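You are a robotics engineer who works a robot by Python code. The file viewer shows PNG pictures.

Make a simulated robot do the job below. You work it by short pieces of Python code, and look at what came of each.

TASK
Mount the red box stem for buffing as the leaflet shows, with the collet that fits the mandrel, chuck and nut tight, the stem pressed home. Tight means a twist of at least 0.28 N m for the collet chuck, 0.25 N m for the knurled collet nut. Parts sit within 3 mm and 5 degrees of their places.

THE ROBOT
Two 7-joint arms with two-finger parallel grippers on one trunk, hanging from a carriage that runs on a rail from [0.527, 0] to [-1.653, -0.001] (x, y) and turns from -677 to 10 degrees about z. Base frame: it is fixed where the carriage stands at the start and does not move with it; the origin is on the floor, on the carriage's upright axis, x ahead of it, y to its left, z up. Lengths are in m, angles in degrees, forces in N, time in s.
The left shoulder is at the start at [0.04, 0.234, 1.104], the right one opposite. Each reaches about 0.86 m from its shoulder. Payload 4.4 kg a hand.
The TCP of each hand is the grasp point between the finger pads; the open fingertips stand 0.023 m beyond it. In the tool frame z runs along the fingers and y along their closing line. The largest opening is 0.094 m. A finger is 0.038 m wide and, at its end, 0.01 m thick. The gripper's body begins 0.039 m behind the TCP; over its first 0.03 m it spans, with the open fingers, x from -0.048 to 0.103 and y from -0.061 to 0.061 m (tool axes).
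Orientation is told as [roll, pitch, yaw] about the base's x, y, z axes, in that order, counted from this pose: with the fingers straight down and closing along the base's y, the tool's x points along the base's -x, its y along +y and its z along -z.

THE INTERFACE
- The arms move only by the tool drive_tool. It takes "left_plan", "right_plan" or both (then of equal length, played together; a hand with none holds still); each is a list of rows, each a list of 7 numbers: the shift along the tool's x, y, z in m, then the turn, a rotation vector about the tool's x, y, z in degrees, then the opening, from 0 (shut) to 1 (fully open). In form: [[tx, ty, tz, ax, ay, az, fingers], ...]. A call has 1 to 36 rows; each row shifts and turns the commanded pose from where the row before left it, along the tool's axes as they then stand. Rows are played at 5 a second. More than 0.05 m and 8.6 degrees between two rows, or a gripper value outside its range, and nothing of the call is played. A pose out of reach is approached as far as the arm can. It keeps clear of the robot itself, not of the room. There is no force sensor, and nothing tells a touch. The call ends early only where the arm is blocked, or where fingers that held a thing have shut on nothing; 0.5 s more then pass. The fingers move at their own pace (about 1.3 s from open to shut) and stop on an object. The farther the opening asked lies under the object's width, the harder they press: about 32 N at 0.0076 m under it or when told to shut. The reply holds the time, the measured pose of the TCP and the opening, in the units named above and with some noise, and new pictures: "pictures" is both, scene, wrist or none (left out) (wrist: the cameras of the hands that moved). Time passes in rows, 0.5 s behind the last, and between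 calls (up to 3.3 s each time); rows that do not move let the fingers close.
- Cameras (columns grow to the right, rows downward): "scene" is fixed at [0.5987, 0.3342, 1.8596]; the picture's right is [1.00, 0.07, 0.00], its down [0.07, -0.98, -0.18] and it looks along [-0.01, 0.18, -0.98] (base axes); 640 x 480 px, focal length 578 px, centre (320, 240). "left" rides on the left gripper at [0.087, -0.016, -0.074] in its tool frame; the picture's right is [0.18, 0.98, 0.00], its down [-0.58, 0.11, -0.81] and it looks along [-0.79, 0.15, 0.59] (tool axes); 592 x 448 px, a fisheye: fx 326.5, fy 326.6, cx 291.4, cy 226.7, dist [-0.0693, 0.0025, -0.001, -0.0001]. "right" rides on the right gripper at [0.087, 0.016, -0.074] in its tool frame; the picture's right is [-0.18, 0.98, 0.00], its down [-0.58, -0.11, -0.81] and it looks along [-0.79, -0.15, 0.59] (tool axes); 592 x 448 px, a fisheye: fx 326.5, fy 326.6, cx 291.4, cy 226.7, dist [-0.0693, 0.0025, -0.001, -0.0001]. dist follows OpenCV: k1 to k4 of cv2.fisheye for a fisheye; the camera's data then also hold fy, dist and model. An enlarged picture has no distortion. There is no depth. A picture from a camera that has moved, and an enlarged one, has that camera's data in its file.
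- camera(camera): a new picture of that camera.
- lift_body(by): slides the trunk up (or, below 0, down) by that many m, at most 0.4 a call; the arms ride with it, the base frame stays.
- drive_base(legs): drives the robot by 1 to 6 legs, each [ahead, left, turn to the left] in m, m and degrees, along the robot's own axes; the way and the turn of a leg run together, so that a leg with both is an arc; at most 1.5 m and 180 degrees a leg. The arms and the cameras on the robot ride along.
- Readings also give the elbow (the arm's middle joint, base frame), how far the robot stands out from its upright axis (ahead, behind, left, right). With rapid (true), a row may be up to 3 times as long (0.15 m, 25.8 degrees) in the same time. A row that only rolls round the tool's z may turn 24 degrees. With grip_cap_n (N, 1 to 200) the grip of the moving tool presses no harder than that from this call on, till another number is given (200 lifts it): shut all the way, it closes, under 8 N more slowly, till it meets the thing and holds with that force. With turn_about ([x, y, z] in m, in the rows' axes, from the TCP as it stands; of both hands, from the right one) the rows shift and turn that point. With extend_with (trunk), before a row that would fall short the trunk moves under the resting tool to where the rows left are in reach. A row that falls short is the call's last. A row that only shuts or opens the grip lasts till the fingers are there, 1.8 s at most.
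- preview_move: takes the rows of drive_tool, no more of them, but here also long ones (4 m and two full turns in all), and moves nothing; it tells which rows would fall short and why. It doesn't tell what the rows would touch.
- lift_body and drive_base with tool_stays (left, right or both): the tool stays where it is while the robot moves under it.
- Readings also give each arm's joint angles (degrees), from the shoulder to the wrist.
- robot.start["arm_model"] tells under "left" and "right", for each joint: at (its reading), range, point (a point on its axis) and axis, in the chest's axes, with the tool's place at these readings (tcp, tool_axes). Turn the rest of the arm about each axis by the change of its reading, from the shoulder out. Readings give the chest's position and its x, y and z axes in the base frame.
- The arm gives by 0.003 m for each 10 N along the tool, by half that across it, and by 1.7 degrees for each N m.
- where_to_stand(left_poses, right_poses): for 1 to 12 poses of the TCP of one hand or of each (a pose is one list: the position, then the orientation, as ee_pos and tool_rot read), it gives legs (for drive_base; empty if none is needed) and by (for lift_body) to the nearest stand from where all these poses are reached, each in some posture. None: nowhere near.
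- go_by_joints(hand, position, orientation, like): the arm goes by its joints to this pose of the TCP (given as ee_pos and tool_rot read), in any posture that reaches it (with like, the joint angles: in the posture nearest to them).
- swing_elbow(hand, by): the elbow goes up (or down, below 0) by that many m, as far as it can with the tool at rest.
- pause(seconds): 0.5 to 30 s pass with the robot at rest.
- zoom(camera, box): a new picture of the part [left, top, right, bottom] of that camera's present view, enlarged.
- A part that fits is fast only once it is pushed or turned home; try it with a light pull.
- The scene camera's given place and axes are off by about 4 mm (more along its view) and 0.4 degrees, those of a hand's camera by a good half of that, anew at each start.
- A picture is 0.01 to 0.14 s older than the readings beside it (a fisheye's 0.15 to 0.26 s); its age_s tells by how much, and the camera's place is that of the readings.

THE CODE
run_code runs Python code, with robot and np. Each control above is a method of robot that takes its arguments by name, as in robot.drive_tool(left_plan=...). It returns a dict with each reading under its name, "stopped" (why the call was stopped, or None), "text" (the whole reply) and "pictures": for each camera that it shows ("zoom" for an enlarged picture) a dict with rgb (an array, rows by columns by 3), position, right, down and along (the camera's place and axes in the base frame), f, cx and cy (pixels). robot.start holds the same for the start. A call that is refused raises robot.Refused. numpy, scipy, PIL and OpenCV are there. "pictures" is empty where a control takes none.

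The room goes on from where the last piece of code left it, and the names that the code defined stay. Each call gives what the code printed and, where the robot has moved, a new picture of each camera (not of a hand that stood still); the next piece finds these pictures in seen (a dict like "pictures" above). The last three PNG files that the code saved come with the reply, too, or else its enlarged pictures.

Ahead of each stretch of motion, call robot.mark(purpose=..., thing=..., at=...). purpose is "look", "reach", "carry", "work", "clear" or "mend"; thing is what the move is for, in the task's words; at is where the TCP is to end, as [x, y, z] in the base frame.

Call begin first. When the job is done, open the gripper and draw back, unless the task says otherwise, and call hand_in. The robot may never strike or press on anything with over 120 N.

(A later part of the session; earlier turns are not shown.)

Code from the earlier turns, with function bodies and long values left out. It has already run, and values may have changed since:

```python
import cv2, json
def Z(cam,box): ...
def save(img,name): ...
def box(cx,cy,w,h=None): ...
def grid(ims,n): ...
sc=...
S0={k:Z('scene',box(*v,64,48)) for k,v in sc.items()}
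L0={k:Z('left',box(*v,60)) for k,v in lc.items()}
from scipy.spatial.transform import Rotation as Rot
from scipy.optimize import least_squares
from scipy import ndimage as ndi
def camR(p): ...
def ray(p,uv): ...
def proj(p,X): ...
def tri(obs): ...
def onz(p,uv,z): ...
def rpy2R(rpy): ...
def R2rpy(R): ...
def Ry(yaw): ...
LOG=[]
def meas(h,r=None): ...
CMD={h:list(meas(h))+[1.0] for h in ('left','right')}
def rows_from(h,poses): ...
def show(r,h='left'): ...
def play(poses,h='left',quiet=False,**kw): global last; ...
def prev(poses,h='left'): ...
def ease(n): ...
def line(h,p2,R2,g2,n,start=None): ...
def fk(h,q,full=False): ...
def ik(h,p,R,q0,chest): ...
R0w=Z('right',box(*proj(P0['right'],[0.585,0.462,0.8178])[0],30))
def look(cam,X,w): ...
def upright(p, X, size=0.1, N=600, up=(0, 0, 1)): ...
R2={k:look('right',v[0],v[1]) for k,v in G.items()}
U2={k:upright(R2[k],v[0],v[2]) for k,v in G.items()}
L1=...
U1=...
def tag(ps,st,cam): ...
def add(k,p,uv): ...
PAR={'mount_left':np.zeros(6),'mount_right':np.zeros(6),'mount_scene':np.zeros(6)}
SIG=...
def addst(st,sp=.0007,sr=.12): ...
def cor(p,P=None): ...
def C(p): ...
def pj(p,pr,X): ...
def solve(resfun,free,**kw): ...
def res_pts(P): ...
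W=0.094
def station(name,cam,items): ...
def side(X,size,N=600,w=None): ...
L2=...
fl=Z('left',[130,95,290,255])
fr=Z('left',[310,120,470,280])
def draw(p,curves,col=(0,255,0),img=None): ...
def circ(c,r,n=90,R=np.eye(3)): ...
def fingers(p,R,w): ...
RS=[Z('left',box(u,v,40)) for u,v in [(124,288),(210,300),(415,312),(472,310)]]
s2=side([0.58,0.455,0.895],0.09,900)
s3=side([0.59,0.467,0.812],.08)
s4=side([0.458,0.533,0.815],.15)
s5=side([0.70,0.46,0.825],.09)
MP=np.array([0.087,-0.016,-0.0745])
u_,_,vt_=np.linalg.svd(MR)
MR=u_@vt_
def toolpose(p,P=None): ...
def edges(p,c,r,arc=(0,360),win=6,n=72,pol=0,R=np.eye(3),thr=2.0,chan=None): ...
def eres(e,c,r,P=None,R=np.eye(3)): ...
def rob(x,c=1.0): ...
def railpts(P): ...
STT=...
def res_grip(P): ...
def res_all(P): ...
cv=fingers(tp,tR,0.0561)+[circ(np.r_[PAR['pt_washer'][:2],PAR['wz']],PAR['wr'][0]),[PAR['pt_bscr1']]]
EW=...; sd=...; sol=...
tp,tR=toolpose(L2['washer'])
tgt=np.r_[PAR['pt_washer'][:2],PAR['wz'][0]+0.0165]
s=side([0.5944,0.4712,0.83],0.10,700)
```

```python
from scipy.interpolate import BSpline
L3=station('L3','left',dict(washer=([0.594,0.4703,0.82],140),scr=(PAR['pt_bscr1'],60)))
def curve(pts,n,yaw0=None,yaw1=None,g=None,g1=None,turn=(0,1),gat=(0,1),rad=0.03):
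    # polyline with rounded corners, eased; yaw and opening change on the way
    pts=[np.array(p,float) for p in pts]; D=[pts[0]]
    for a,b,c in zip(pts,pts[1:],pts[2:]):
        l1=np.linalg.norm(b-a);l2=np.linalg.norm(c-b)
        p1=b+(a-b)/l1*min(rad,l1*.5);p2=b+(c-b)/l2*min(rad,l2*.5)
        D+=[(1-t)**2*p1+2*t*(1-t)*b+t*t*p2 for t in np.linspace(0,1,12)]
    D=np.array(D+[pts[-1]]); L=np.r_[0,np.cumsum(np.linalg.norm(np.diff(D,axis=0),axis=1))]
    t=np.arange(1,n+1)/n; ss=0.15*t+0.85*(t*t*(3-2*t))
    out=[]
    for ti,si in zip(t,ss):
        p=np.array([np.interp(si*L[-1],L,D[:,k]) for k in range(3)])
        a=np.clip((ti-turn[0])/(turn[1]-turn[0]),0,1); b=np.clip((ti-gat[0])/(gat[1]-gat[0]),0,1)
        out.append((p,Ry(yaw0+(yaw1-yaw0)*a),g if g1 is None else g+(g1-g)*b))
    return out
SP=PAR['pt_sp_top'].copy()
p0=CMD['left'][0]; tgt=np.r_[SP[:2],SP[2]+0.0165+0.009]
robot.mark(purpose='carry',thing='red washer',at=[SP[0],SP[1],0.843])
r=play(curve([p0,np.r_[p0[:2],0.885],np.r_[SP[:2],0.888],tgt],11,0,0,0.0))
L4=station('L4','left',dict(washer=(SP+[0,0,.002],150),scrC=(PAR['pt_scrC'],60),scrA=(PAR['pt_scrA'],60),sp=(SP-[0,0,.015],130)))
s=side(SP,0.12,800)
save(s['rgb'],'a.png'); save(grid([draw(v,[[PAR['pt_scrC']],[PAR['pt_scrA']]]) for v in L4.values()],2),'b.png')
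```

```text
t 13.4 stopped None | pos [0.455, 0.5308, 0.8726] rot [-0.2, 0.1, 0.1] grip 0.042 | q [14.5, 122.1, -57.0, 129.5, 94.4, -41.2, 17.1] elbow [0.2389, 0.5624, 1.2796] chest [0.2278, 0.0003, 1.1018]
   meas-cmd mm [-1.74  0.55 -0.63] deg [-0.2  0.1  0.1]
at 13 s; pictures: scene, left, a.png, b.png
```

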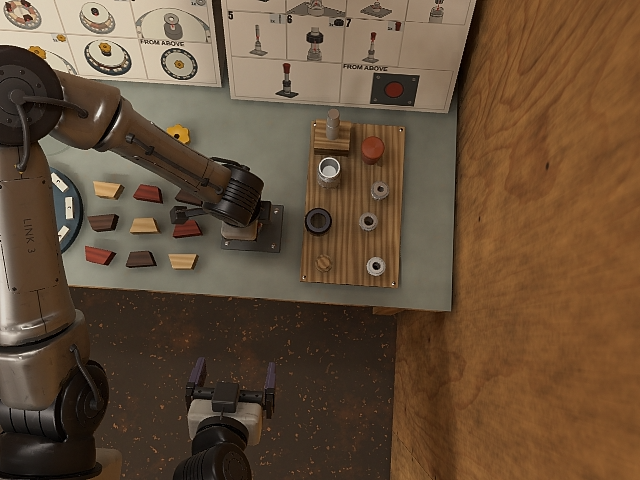

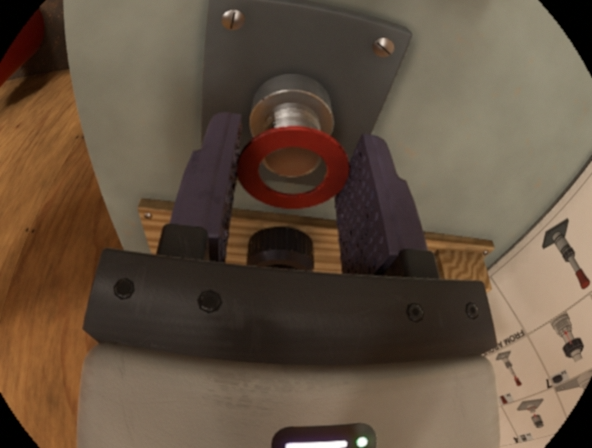

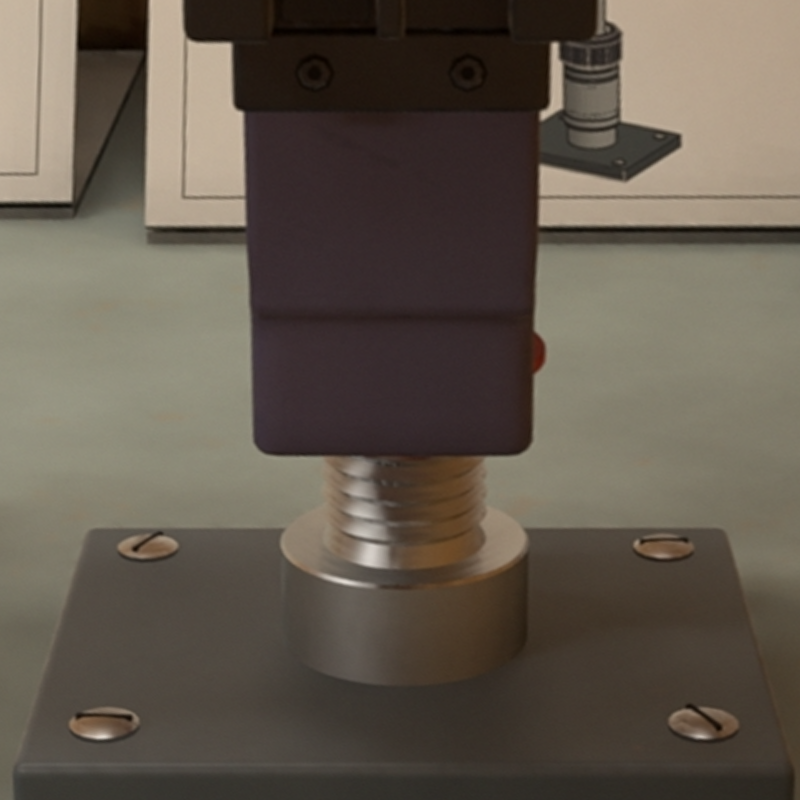

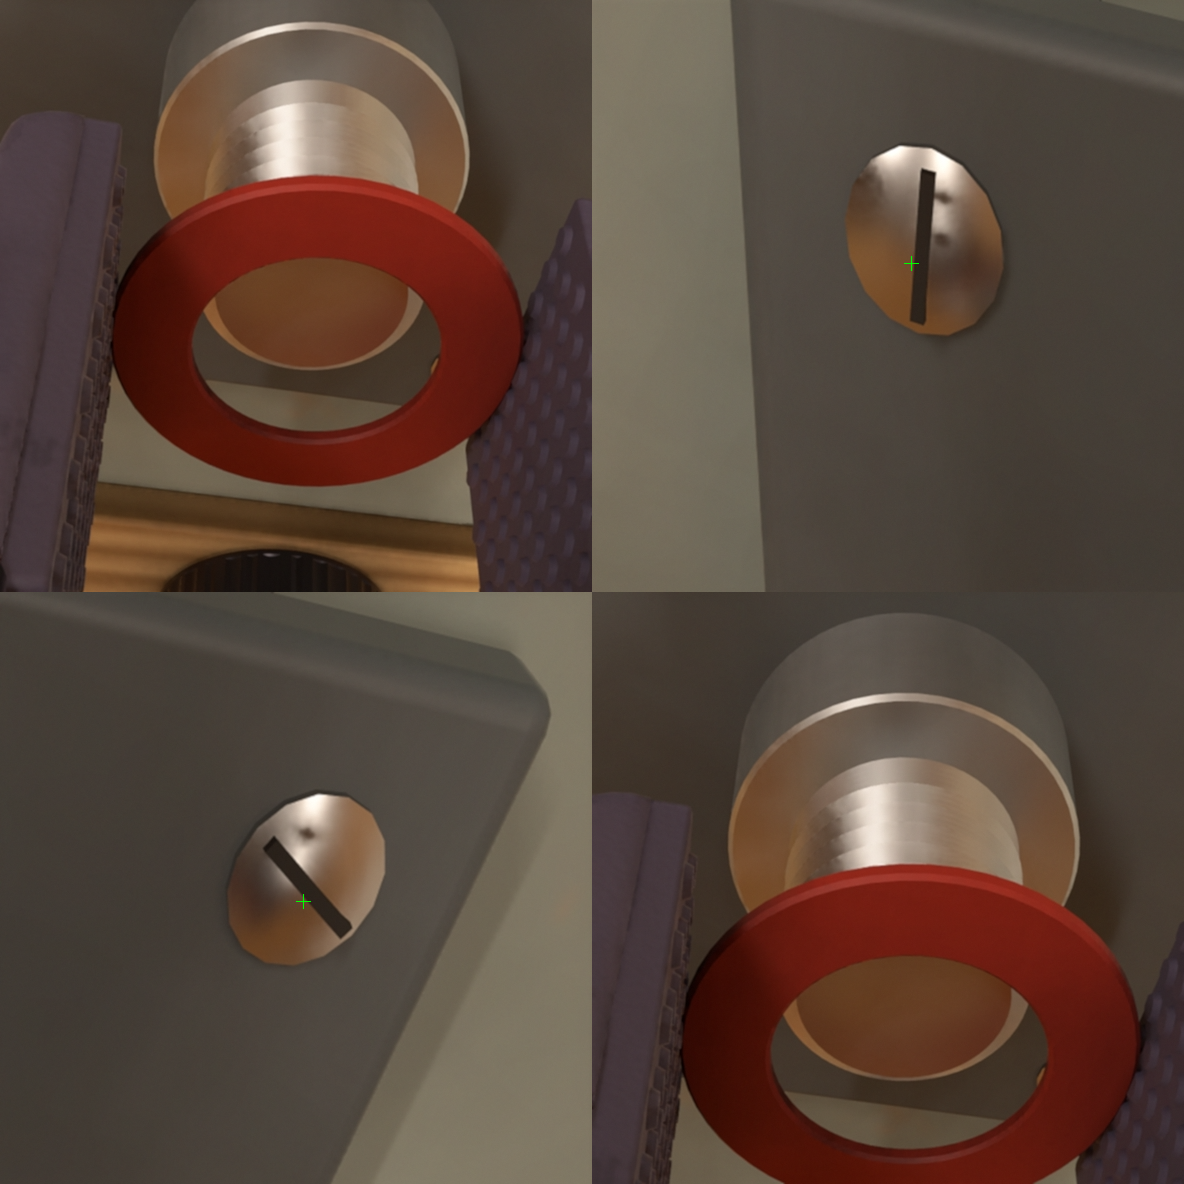

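```python
SCR=['scrA','scrB','scrC','scrD']
REFUV=dict(scrA=(144,266),scrB=(464,266),scrC=(119,375),scrD=(489,374))
def tmatch(ref,uv,img,uv0,hw=(26,16),sr=22):
    g=lambda a:cv2.cvtColor(np.ascontiguousarray(a),cv2.COLOR_RGB2GRAY).astype(np.float32)
    u,v=int(uv[0]),int(uv[1]); t=g(ref)[v-hw[1]:v+hw[1],u-hw[0]:u+hw[0]]
    a,b=int(uv0[0]),int(uv0[1]); I=g(img)[b-hw[1]-sr:b+hw[1]+sr,a-hw[0]-sr:a+hw[0]+sr]
    m=cv2.matchTemplate(I,t,cv2.TM_CCOEFF_NORMED); j,i=np.unravel_index(m.argmax(),m.shape)
    if min(i,j)==0 or max(i,j)>=2*sr: return None,0
    dx=(m[j,i-1]-m[j,i+1])/(2*(m[j,i-1]-2*m[j,i]+m[j,i+1])); dy=(m[j-1,i]-m[j+1,i])/(2*(m[j-1,i]-2*m[j,i]+m[j+1,i]))
    return np.array([a+i-sr+dx+uv[0]-u,b+j-sr+dy+uv[1]-v]),m.max()
NST=[10]; RST=['R3']
def side(X,size,N=600,w=None):
    D=np.linalg.norm(np.array(X)-R2['plate']['position'])
    z=look('right',X,w or max(30,size/D*326*1.2)); z['st']=RST[0]
    u=upright(z,X,size,N); u['Rcam']=camR(z); return u
def reg_right():
    NST[0]+=1; RST[0]='R%d'%NST[0]; addst(RST[0])
    u=side([0.458,0.533,0.815],.15,w=110); ob=[]
    for k in SCR:
        uv,q=tmatch(U2['plate']['rgb'],REFUV[k],u['rgb'],pj(u,cor(u),PAR['pt_'+k])[0])
        if q>0.6: ob.append((k,uv))
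    sd,so=solve(lambda P:np.concatenate([(pj(u,cor(u,P),P['pt_'+k])[0]-uv)/.5 for k,uv in ob]),['st_'+RST[0]])
    print('right reg',len(ob),np.round(PAR['st_'+RST[0]]*1000,1),'rms',round(np.sqrt(np.mean(so.fun**2)),2))
    return u,ob
u4,ob4=reg_right()
L4=station('L4','left',dict(washer=(SP+[0,0,.002],150),scrC=(PAR['pt_scrC'],60),scrA=(PAR['pt_scrA'],60),sp=(SP-[0,0,.015],130),bscr1=(PAR['pt_bscr1'],50)))
s=side(SP,0.12,800)
save(s['rgb'],'a.png'); save(grid([draw(v,[[PAR['pt_scrC']],[PAR['pt_scrA']],[PAR['pt_bscr1']]]) for v in [L4['scrC'],L4['scrA'],L4['bscr1'],L3['scr']]],2),'b.png')
print(L4['sp']['position'])
```

```text
right reg 4 [-0.  -0.   0.7  1.3 -2.4  0.8] rms 0.58
[0.3685 0.5154 0.9475]
at 13 s; pictures: a.png, b.png
```

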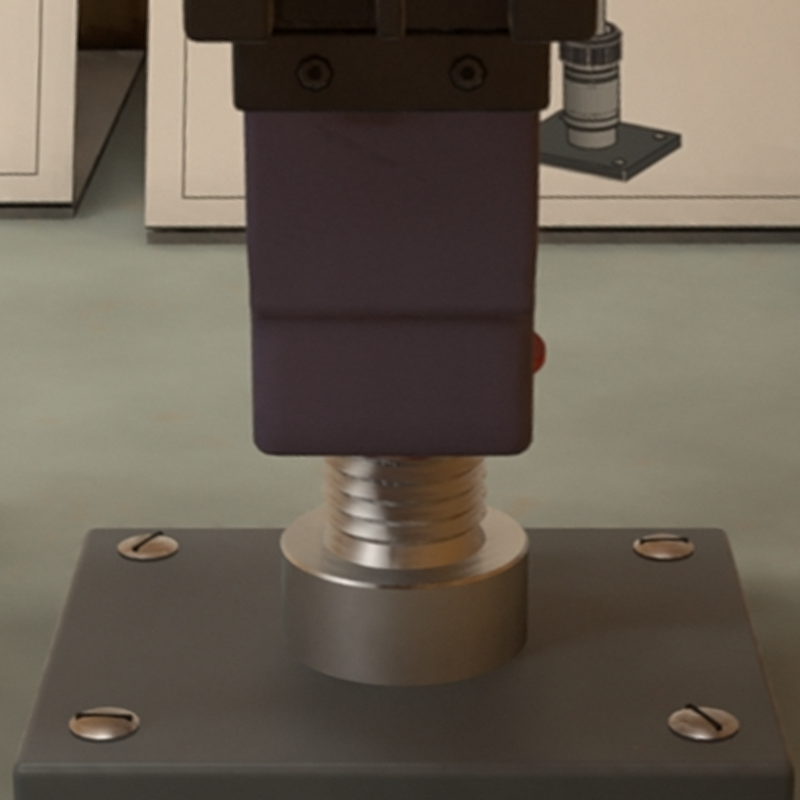

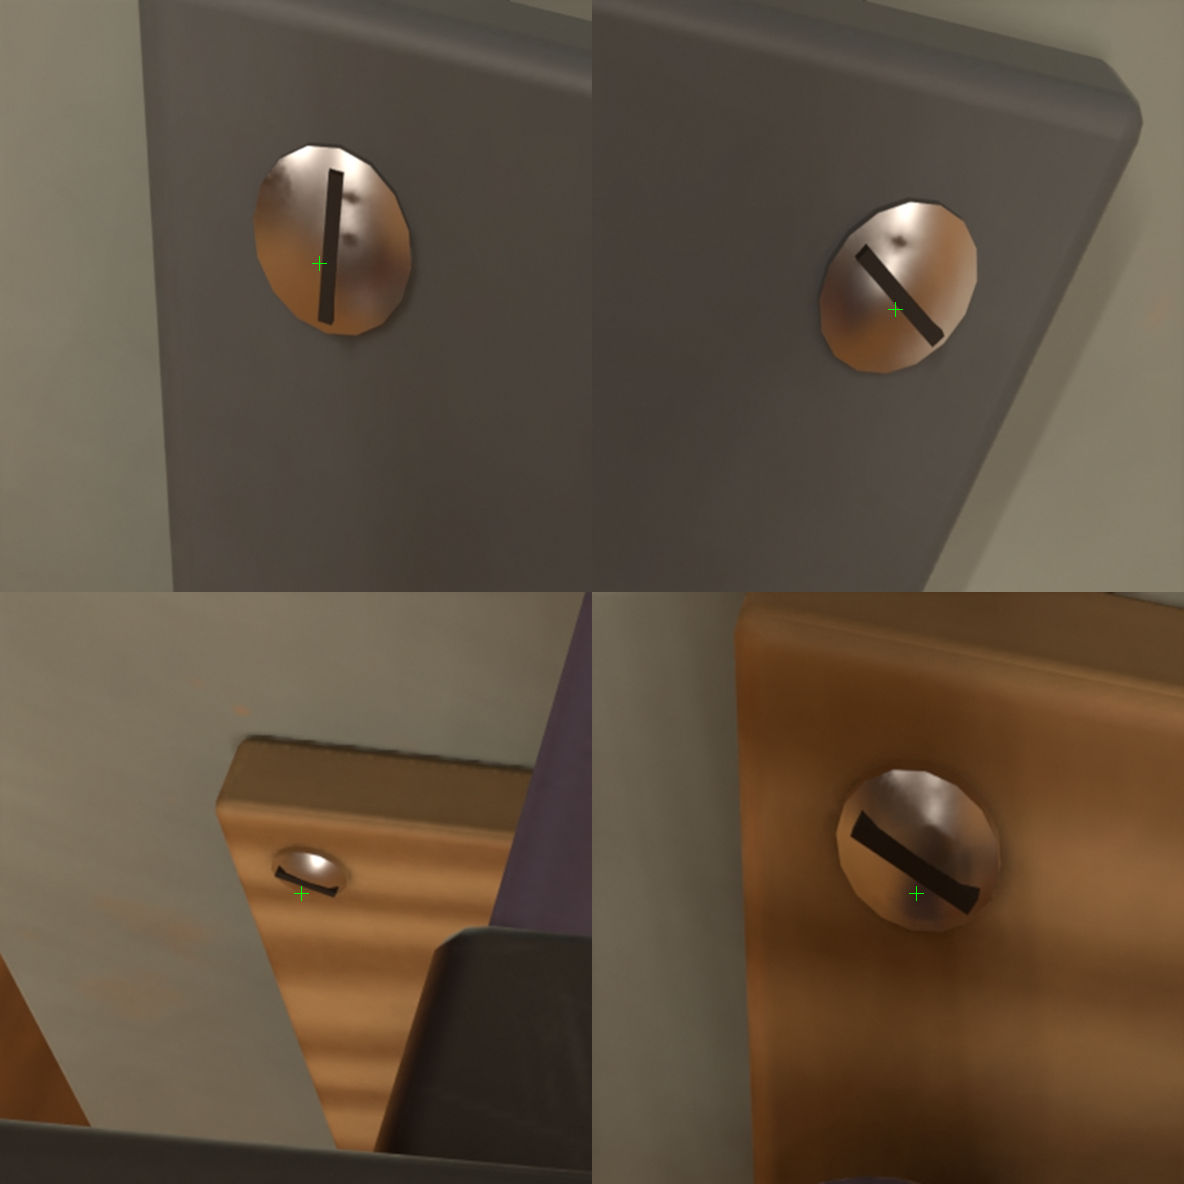

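```python
for k,p,uv in [('scrC',L4['scrC'],(331,248)),('scrA',L4['scrA'],(307,298)),('bscr1',L4['bscr1'],(306,294)),('bscr1',L3['scr'],(321,273))]: add(k,p,uv)
for k,uv in ob4: add(k,u4,uv)
STT['L3']=(L3['scr'],L3['scr']['tcp']);STT['L4']=(L4['sp'],L4['sp']['tcp'])
s_L4=s
def res_g2(P):
    tp,tR=toolpose(L4['sp'],P); e,f,g=P['carr']; f=f+(0.0561-0.042)/2
    return (pj(s_L4,cor(s_L4,P),tp+np.array([[e,f,g],[-e,f,g]])@tR.T)-[(314.5,73.5),(468.5,73.5)]).ravel()/0.7
PAR['sh']=np.array([.8255,.019]); PAR['top']=np.array([.0105]); ES=[];ET=[]
def res_all2(P):
    return np.concatenate([res_all(P),res_g2(P)]+[rob(eres(e,np.r_[P['pt_sp_top'][:2],P['sh'][0]],P['sh'][1],P))*.25 for e in ES]+[rob(eres(e,P['pt_sp_top'],P['top'][0],P))*.25 for e in ET])
sd,sol=solve(res_all2,[k for k in PAR if k not in('sh','top')])
for k in ['mount_left','pt_sp_top','carr','rail','st_L4']: print(k,np.round(PAR[k]*1000,1),np.round(sd[k],1))
tp,tR=toolpose(L4['sp']); print(tp,R2rpy(tR))
def fitcirc(ps,c,r,arcs=None,wins=(12,5,3),freeR=False,tilt=False,**kw):
    x=np.r_[np.array(c)*1000,r*1000,0,0]
    mask=np.array([1,1,1,freeR,tilt,tilt],bool)
    RR=lambda x:Rot.from_rotvec([x[4],x[5],0],degrees=True).as_matrix()
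    for win in wins:
        E=[edges(p,x[:3]/1000,x[3]/1000,arc=a,win=win,R=RR(x),**kw) for p,a in zip(ps,arcs or [(0,360)]*len(ps))]
        def f(y):
            z=x.copy(); z[mask]=y
            return np.concatenate([rob(eres(e,z[:3]/1000,z[3]/1000,R=RR(z))) for e in E])
        so=least_squares(f,x[mask]); x[mask]=so.x
    print('  circ',np.round(x,2),'n',len(so.fun),'rms',round(np.sqrt(np.mean(so.fun**2)),2))
    return x[:3]/1000,x[3]/1000,RR(x)
wc,wr,wR=fitcirc([L4['washer']],tp+[0.001,0,-.0165],PAR['wr'][0],chan=(-.5,1,0),wins=(20,8,4))
fitcirc([L4['washer']],wc,PAR['wr'][0],chan=(-.5,1,0),tilt=True)
t3=toolpose(L3['scr']); print('L3',t3[0]); fitcirc([L3['washer']],[0.594,0.4703,0.8204],PAR['wr'][0],chan=(-.5,1,0),wins=(20,8,4),tilt=True)
SP=PAR['pt_sp_top'].copy()
cv=[circ(wc,wr),circ(wc,.0133),circ(SP,.0105),circ(np.r_[SP[:2],.8255],.019),circ(np.r_[SP[:2],.8097],.019)]
save(draw(s,cv+fingers(tp,tR,.042)),'a.png');save(draw(L4['sp'],cv),'b.png')
```

```text
mount_left [-1.5 -0.4  3.7 -2.6  1.8 -0. ] [0.1 1.  0.7 1.3 1.3 0.7]
pt_sp_top [457.1 530.3 847.5] [0.4 0.3 1.2]
carr [ 10.1 -43.8 -33. ] [0.1 0.8 1.2]
rail [ 26.5  39.6  21.7 -48.7] [0.4 0.2 0.1 1.2]
st_L4 [ 0.1 -0.3  0.3  0.1  0.2  0.2] [0.3 0.4 0.4 1.8 1.6 1.3]
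[0.4555 0.5309 0.8731] [-0.1936  0.078   0.0291]
  circ [455.62 530.58 857.3   21.64   0.     0.  ] n 68 rms 0.93
  circ [456.76 530.79 856.06  21.64   0.13  -1.4 ] n 71 rms 0.49
L3 [0.5927 0.4701 0.8376]
  circ [593.96 470.14 820.69  21.64   0.47  -1.65] n 71 rms 0.56
at 13 s; pictures: a.png, b.png
```

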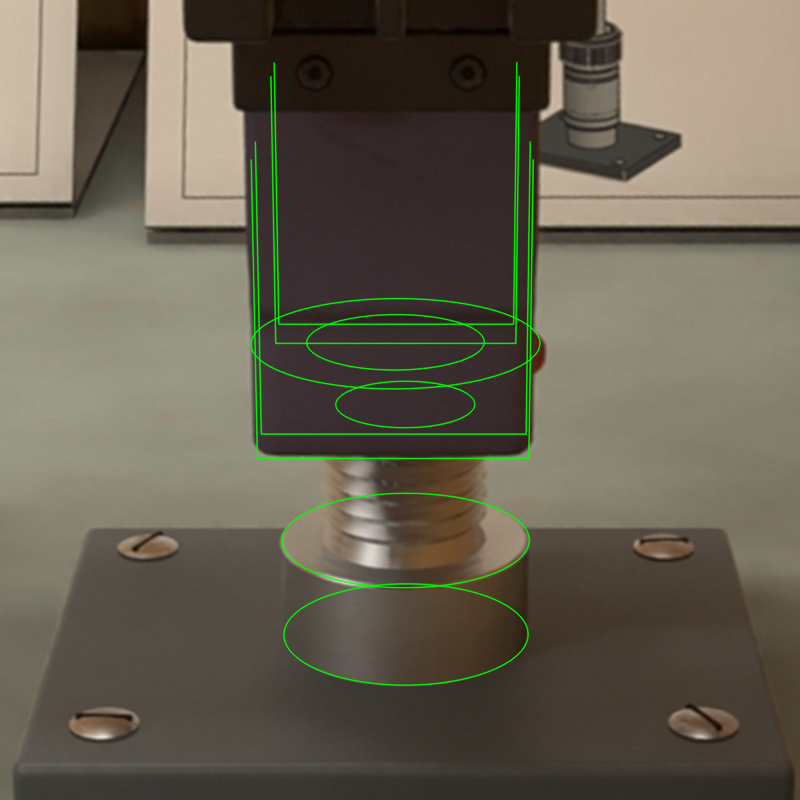

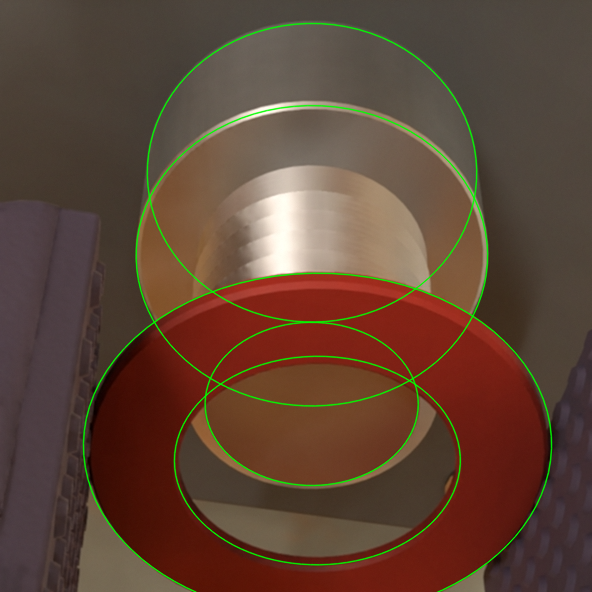

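```python
p0=CMD['left'][0].copy(); d=np.array([0.0005,-0.0005,0])
robot.mark(purpose='carry',thing='red washer',at=(p0+d+[0,0,-.0292]).tolist())
r=play([(p0+d+[0,0,-z],Ry(0),0) for z in (.002,.006,.010,.015,.021,.026,.0292)])
reg_right(); s=side(SP-[0,0,.015],0.10,700); save(s['rgb'],'a.png')
z=look('left',SP-[0,0,.02],150); save(z['rgb'],'b.png')
```

```text
t 15.1 stopped None | pos [0.4567, 0.531, 0.8433] rot [-0.2, 0.1, 0.0] grip 0.042 | q [12.3, 118.2, -57.6, 128.2, 88.8, -39.9, 21.0] elbow [0.2513, 0.5749, 1.2535] chest [0.2278, 0.0003, 1.1019]
   meas-cmd mm [-0.54  1.25 -0.73] deg [-0.2  0.1  0. ]
right reg 4 [-0.1 -0.4  0.8  0.4 -2.1  0.2] rms 0.8
at 15 s; pictures: scene, left, a.png, b.png
```

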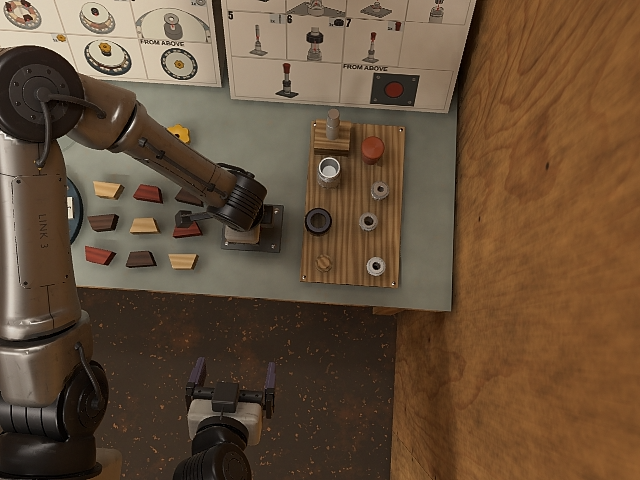

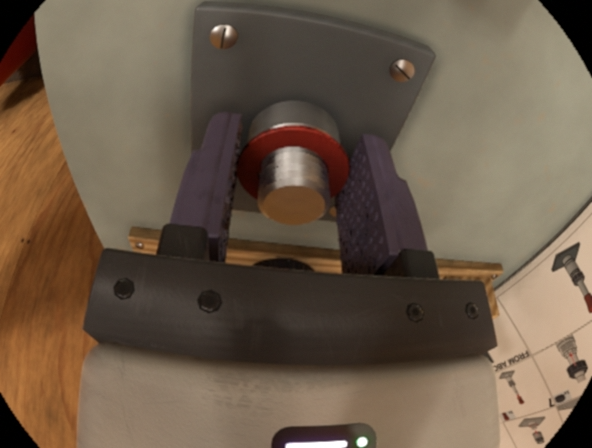

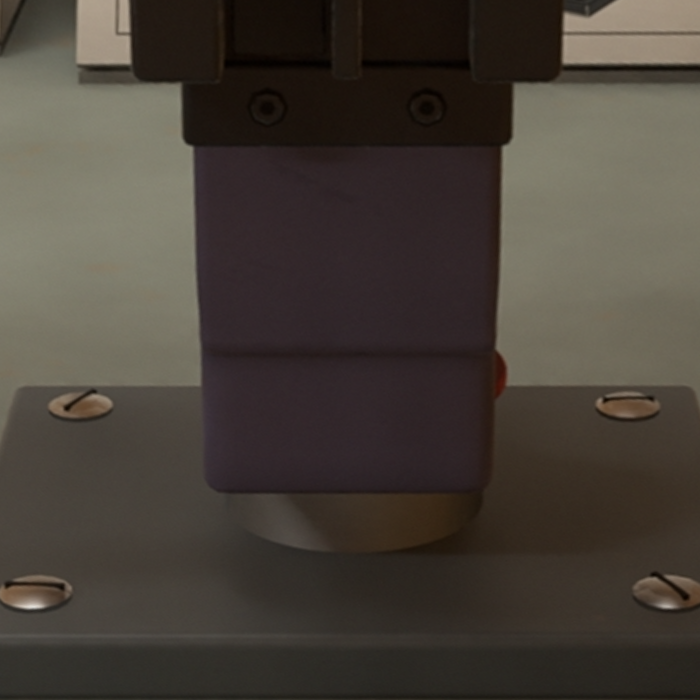

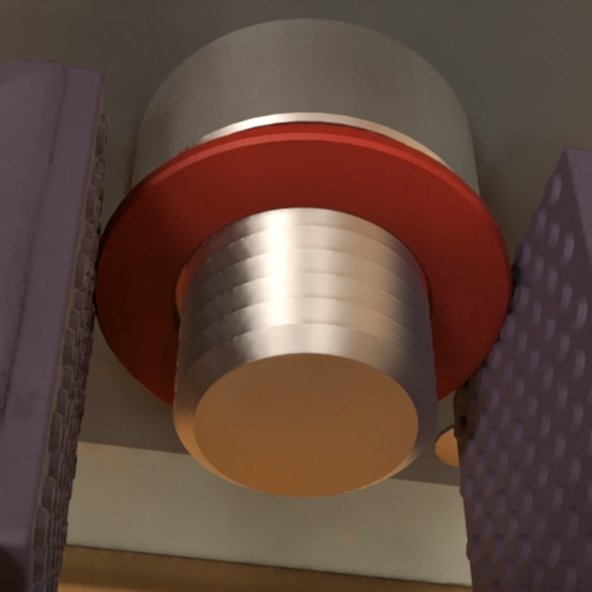

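```python
p0=CMD['left'][0].copy()
CH=PAR['pt_chuck'].copy(); print(CH,PAR['pt_mand'])
robot.mark(purpose='clear',thing='red washer',at=[p0[0],p0[1],0.89])
r=play([(p0,Ry(0),0.058/W)],quiet=True)
OFF=np.array([0.0007,-0.0005,0])   # commanded minus true, roughly
tgt=np.r_[CH[:2],0.908]+OFF
robot.mark(purpose='reach',thing='collet chuck',at=[CH[0],CH[1],0.853])
r=play(curve([p0,np.r_[p0[:2],0.915],np.r_[tgt[:2],0.925],tgt],15,0,90,0.058/W,0.062/W,turn=(0.1,0.82),gat=(.2,.25)))
L5=station('L5','left',dict(top=(CH,150),body=(CH-[0,0,.04],140)))
reg_right(); s=side(CH+[0,0,.01],0.14,800); s6=side(SP-[0,0,.015],0.07,600)
cv=[circ(CH,.0165),circ(CH,.0185)]
save(draw(s,cv+fingers(*toolpose(L5['top']),.062)),'a.png'); save(grid([draw(v,cv) for v in L5.values()],2),'b.png'); save(s6['rgb'],'c.png')
```

```text
[0.5925 0.6338 0.8756] [0.5942 0.7065 0.945 ]
t 19.2 stopped None | pos [0.5924, 0.6334, 0.9069] rot [0.2, 0.2, 89.7] grip 0.0623 | q [-7.4, 113.0, -24.5, 96.0, 113.4, -57.9, 85.2] elbow [0.3096, 0.5865, 1.2321] chest [0.2277, 0.0002, 1.1021]
   meas-cmd mm [-0.8   0.15 -1.1 ] deg [-0.2  0.2 -0.3]
right reg 4 [-0.3 -0.   0.7  0.4 -2.7 -0.4] rms 0.76
at 19 s; pictures: scene, left, a.png, b.png, c.png
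```

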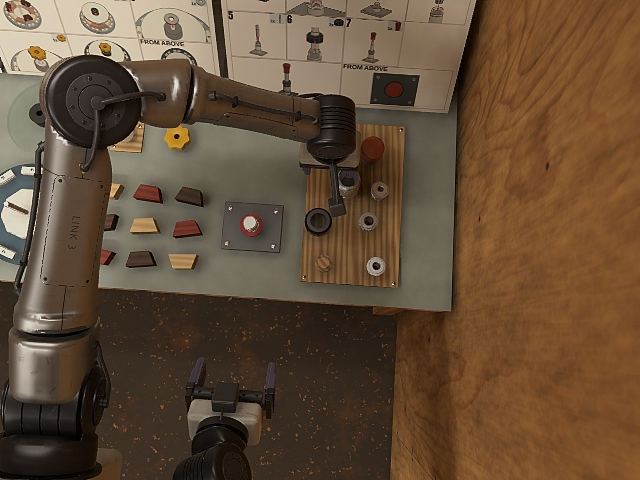

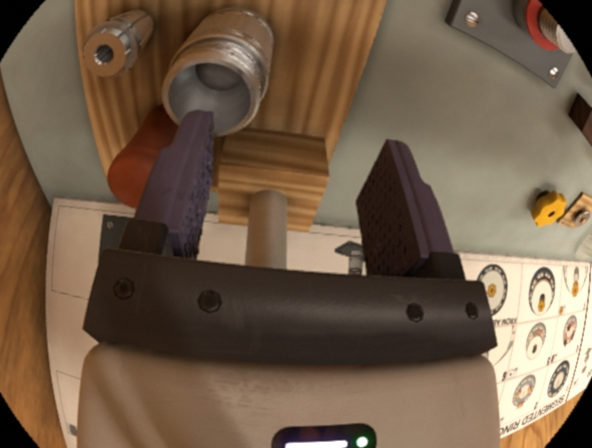

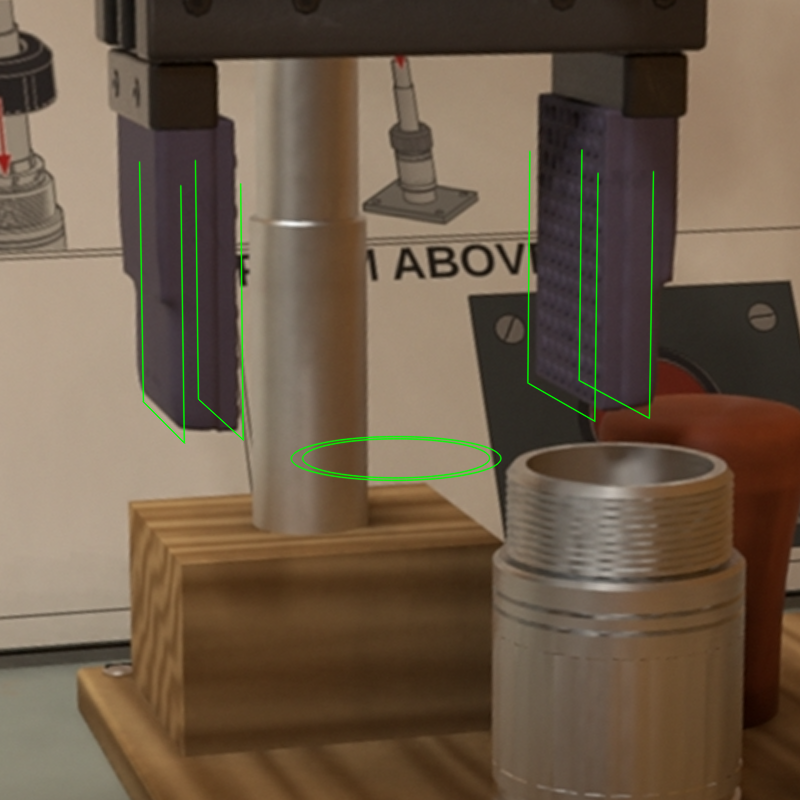

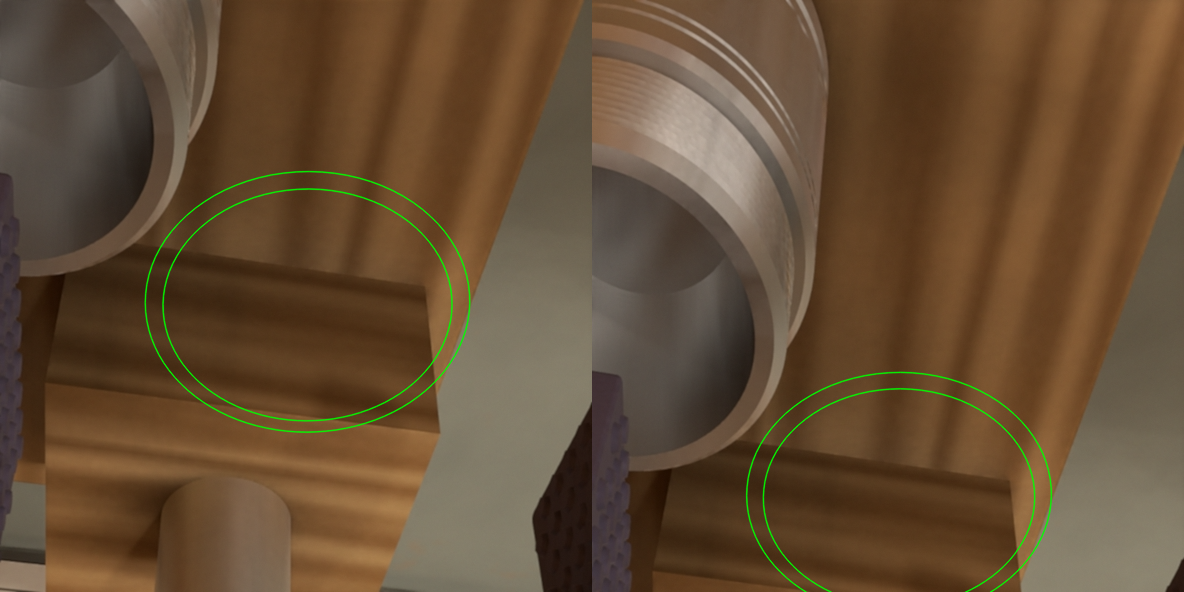

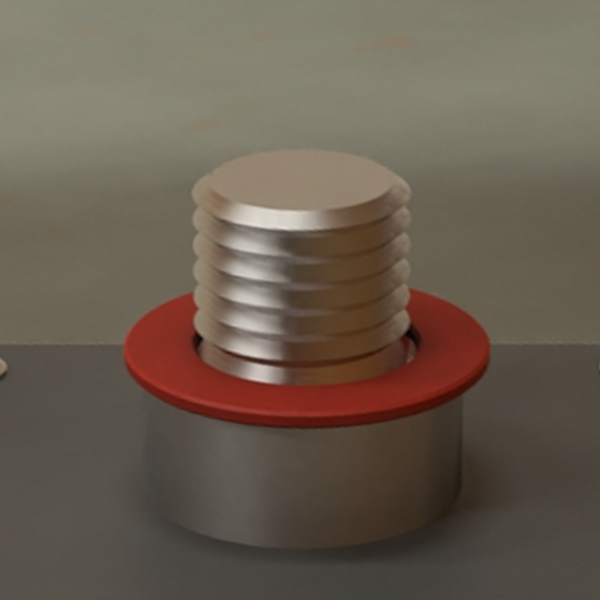

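```python
pl=curve([p0,np.r_[p0[:2],0.915],np.r_[tgt[:2],0.925],tgt],15,0,90,0.058/W,0.062/W,turn=(0.1,0.82),gat=(.2,.25))
for p,R,g in pl: print(p,np.round(R2rpy(R),1),round(g*W,3))
print(LOG[-2][2]['text']); print(r['text'])
S1={k:look('scene',X,64) for k,X in dict(chuck=[0.63,0.61,0.86],c1=PAR['pt_c1'],stem=[0.68,0.68,0.86]).items()}
tag(S1.values(),'S','scene')
save(grid([draw(v,[[PAR['pt_c1']],[PAR['pt_c2']],[PAR['pt_bscr3']]]) for v in S1.values()]+[Z('scene',box(*sc['stem'],64,48))['rgb']],2),'a.png')
```

```text
[0.4572 0.5298 0.8491] [0. 0. 0.] 0.058
[0.4572 0.5298 0.8589] [0.  0.  4.2] 0.058
[0.4572 0.5298 0.8728] [ 0.   0.  12.5] 0.058
[0.4574 0.5299 0.89  ] [ 0.   0.  20.8] 0.062
[0.4632 0.5343 0.9079] [ 0.   0.  29.2] 0.062
[0.4786 0.546  0.9164] [ 0.   0.  37.5] 0.062
[0.4966 0.5597 0.9179] [ 0.   0.  45.8] 0.062
[0.5149 0.5736 0.9192] [ 0.   0.  54.2] 0.062
[0.5329 0.5874 0.9206] [ 0.   0.  62.5] 0.062
[0.5501 0.6004 0.9218] [ 0.   0.  70.8] 0.062
[0.5657 0.6123 0.923 ] [ 0.   0.  79.2] 0.062
[0.5794 0.6227 0.9235] [ 0.   0.  87.5] 0.062
[0.5902 0.631  0.9212] [ 0.  0. 90.] 0.062
[0.5932 0.6333 0.9131] [ 0.  0. 90.] 0.062
[0.5932 0.6333 0.908 ] [ 0.  0. 90.] 0.062
time_s: 15.8
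left_ee_pos: [0.4567, 0.5311, 0.8433]
left_tool_rot: [-0.2, 0.1, 0.0]
left_grip_width: 0.0584
left_joint angles: [12.3, 118.2, -57.6, 128.2, 88.8, -39.9, 21.0]
left_elbow: [0.2513, 0.5749, 1.2535]
right_ee_pos: [0.4764, 0.2652, 0.9898]
right_tool_rot: [0.2, -44.1, 89.9]
right_grip_width: 0.094
right_joint angles: [83.8, -10.6, -85.8, 113.1, -119.4, 60.8, -141.5]
right_elbow: [0.6253, -0.133, 1.0676]
left joints allow a turn about the tool's z of: [190.0, -150.0]
trunk travel left (down, up): [-0.48, 0.29]
robot x, y, heading: [0.2275, -0.0003, -0.1]
stands out: [0.475, 0.094, 0.647, 0.301]
chest position: [0.2278, 0.0003, 1.1018]
chest axes: [[1.0, -0.0009, 0.0], [0.0009, 1.0, 0.0], [0.0, 0.0, 1.0]]
time_s: 19.2
left_ee_pos: [0.5924, 0.6334, 0.9069]
left_tool_rot: [0.2, 0.2, 89.7]
left_grip_width: 0.0623
left_joint angles: [-7.4, 113.0, -24.5, 96.0, 113.4, -57.9, 85.2]
left_elbow: [0.3096, 0.5865, 1.2321]
right_ee_pos: [0.4763, 0.2652, 0.9898]
right_tool_rot: [0.2, -44.0, 89.9]
right_grip_width: 0.094
right_joint angles: [83.8, -10.7, -85.8, 113.1, -119.4, 60.8, -141.5]
right_elbow: [0.6253, -0.133, 1.0676]
left joints allow a turn about the tool's z of: [260.0, -120.0]
trunk travel left (down, up): [-0.48, 0.29]
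robot x, y, heading: [0.2275, -0.0003, -0.1]
stands out: [0.475, 0.094, 0.685, 0.301]
chest position: [0.2277, 0.0002, 1.1021]
chest axes: [[1.0, -0.0009, 0.0], [0.0009, 1.0, -0.0001], [0.0, 0.0001, 1.0]]
at 19 s; pictures: a.png
```

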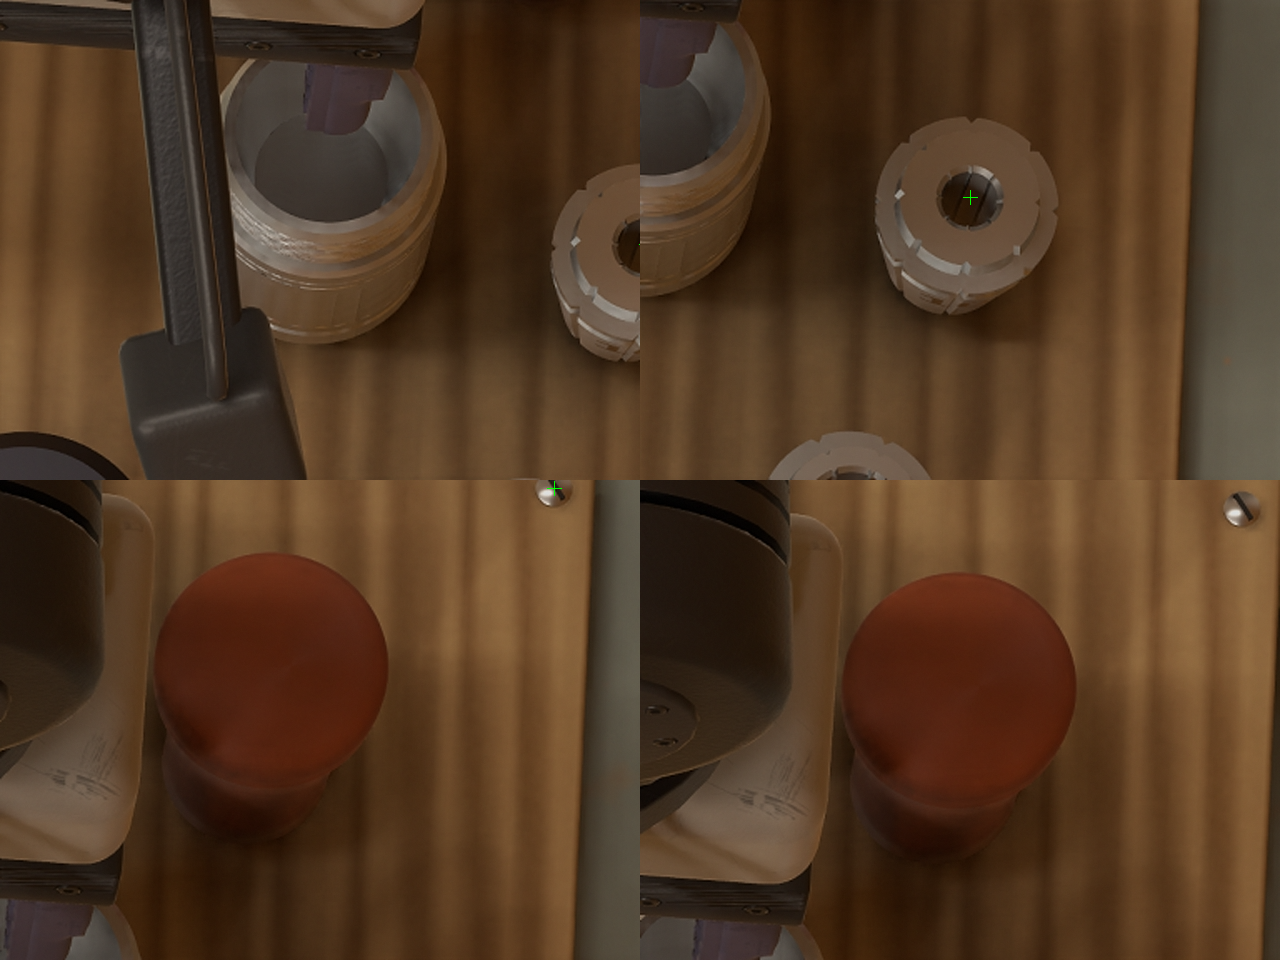

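```python
g=onz(C(S1['chuck']),(330,138),CH[2]); print(g)
L5=station('L5','left',dict(top=(g,150),c1=(PAR['pt_c1'],70),scrB=(PAR['pt_scrB'],36),scrA=(PAR['pt_scrA'],36)))
s=side(g-[0,0,.02],0.09,700)
fitcirc([L5['top'],S1['chuck'],s],g,.0165,wins=(14,6,3),freeR=True)
cv=[circ(g,.0165),circ(g,.0185),[PAR['pt_c1']],[PAR['pt_scrA']],[PAR['pt_scrB']],circ(np.r_[g[:2],.8097],.022)]
save(draw(s,cv),'a.png'); save(grid([draw(v,cv) for v in L5.values()],2),'b.png')
```

```text
[0.6286 0.6163 0.8756]
  circ [627.32 616.88 876.13  17.3    0.     0.  ] n 137 rms 0.86
at 19 s; pictures: a.png, b.png
```

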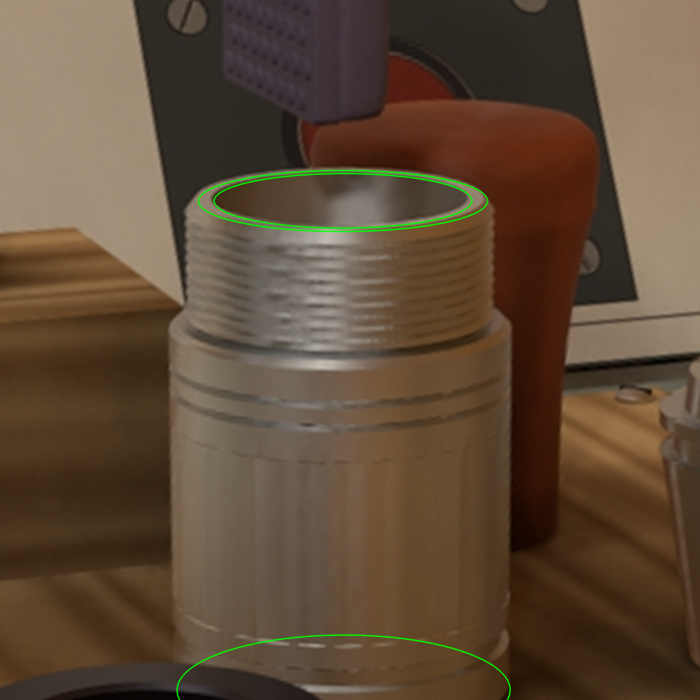

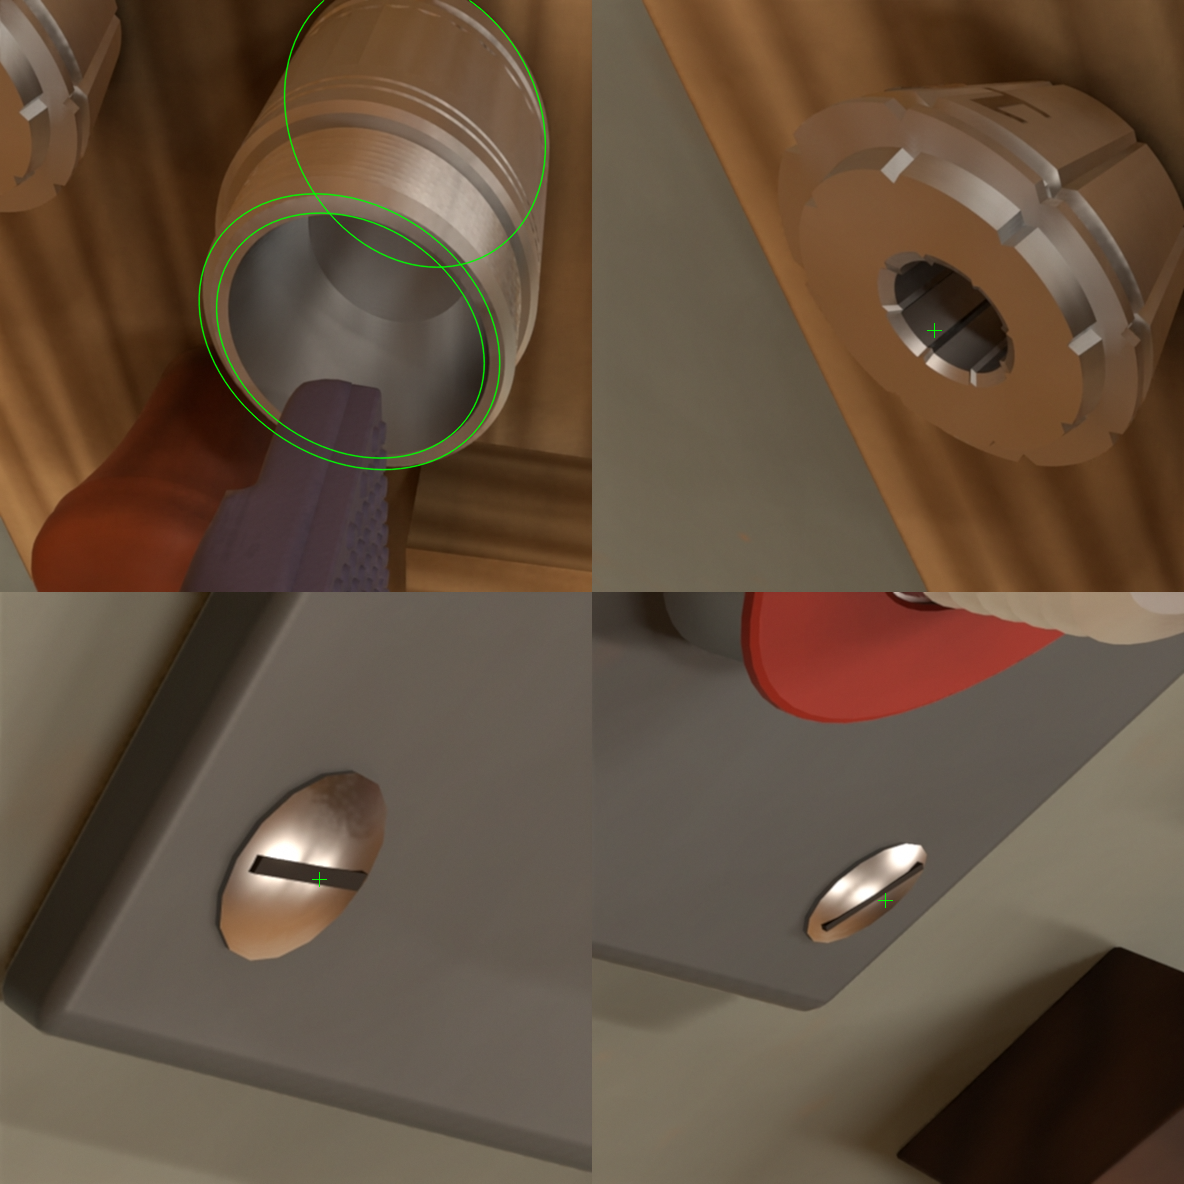

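```python
for k,p,uv in [('c1',L5['c1'],(354,320)),('scrB',L5['scrB'],(312,281)),('scrA',L5['scrA'],(283,306))]: add(k,p,uv)
STT['L5']=(L5['c1'],L5['c1']['tcp'])
sd,sol=solve(res_all2,[k for k in PAR if k not in('sh','top') and not (k.startswith('st_R1') and k not in ('st_R1','st_R11'))])
for k in ['mount_left','pt_sp_top','st_L5']: print(k,np.round(PAR[k]*1000,1),np.round(sd[k],1))
reg_right(); s=side(g-[0,0,.02],0.09,700); SP=PAR['pt_sp_top'].copy()
CH,_,_=fitcirc([L5['top'],s],[0.6278,0.6165,0.8757],.016,wins=(6,3),freeR=True,arcs=[(120,420),(180,360)])
print(toolpose(L5['c1'])[0],CMD['left'][0])
assert np.linalg.norm(CH-[0.628,0.6167,0.876])<.002
p0=CMD['left'][0].copy(); tgt=np.r_[CH[:2],0.906]+OFF
robot.mark(purpose='reach',thing='collet chuck',at=[CH[0],CH[1],0.853])
r=play(curve([p0,(p0+tgt)/2+[0,0,.006],tgt],6,90,140,0.062/W))
L6=station('L6','left',dict(top=(CH-[0,0,.008],170)))
reg_right(); s=side(CH+[0,0,.01],0.14,800)
tp,tR=toolpose(L6['top']); print(tp)
c,_,_=fitcirc([L6['top']],CH,.016,wins=(10,4,3))
cv=[circ(c,.016),circ(c,.0185)]
save(grid([cv2.resize(draw(s,cv+fingers(tp,tR,.062)),(592,592)),draw(L6['top'],cv)],2),'a.png')
```

```text
mount_left [-1.5 -0.1  3.5 -1.9  1.6  0.1] [0.1 1.  0.7 1.3 1.2 0.7]
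pt_sp_top [457.1 530.2 847.3] [0.3 0.3 1.2]
st_L5 [ 0.4  0.1  1.2 -0.   0.2  1.1] [0.4 0.4 0.3 1.9 1.5 1.2]
right reg 4 [-0.3 -0.   0.7  0.4 -2.6 -0.5] rms 0.76
  circ [628.23 616.94 875.58  16.36   0.     0.  ] n 126 rms 0.56
[0.5923 0.634  0.9084] [0.5932 0.6333 0.908 ]
t 20.7 stopped None | pos [0.6284, 0.6167, 0.9056] rot [0.0, -0.1, 140.0] grip 0.0623 | q [-23.3, 119.8, -15.3, 93.4, 122.4, -51.9, 134.2] elbow [0.3672, 0.561, 1.2553] chest [0.2278, 0.0003, 1.1016]
   meas-cmd mm [-0.53  0.26 -0.4 ] deg [0.06 0.08 0.  ]
right reg 4 [-0.2 -0.4  0.7  0.4 -2.  -0.1] rms 0.72
[0.6287 0.6158 0.9062]
  circ [630.98 615.   879.44  16.     0.     0.  ] n 72 rms 0.16
at 21 s; pictures: scene, left, a.png
```

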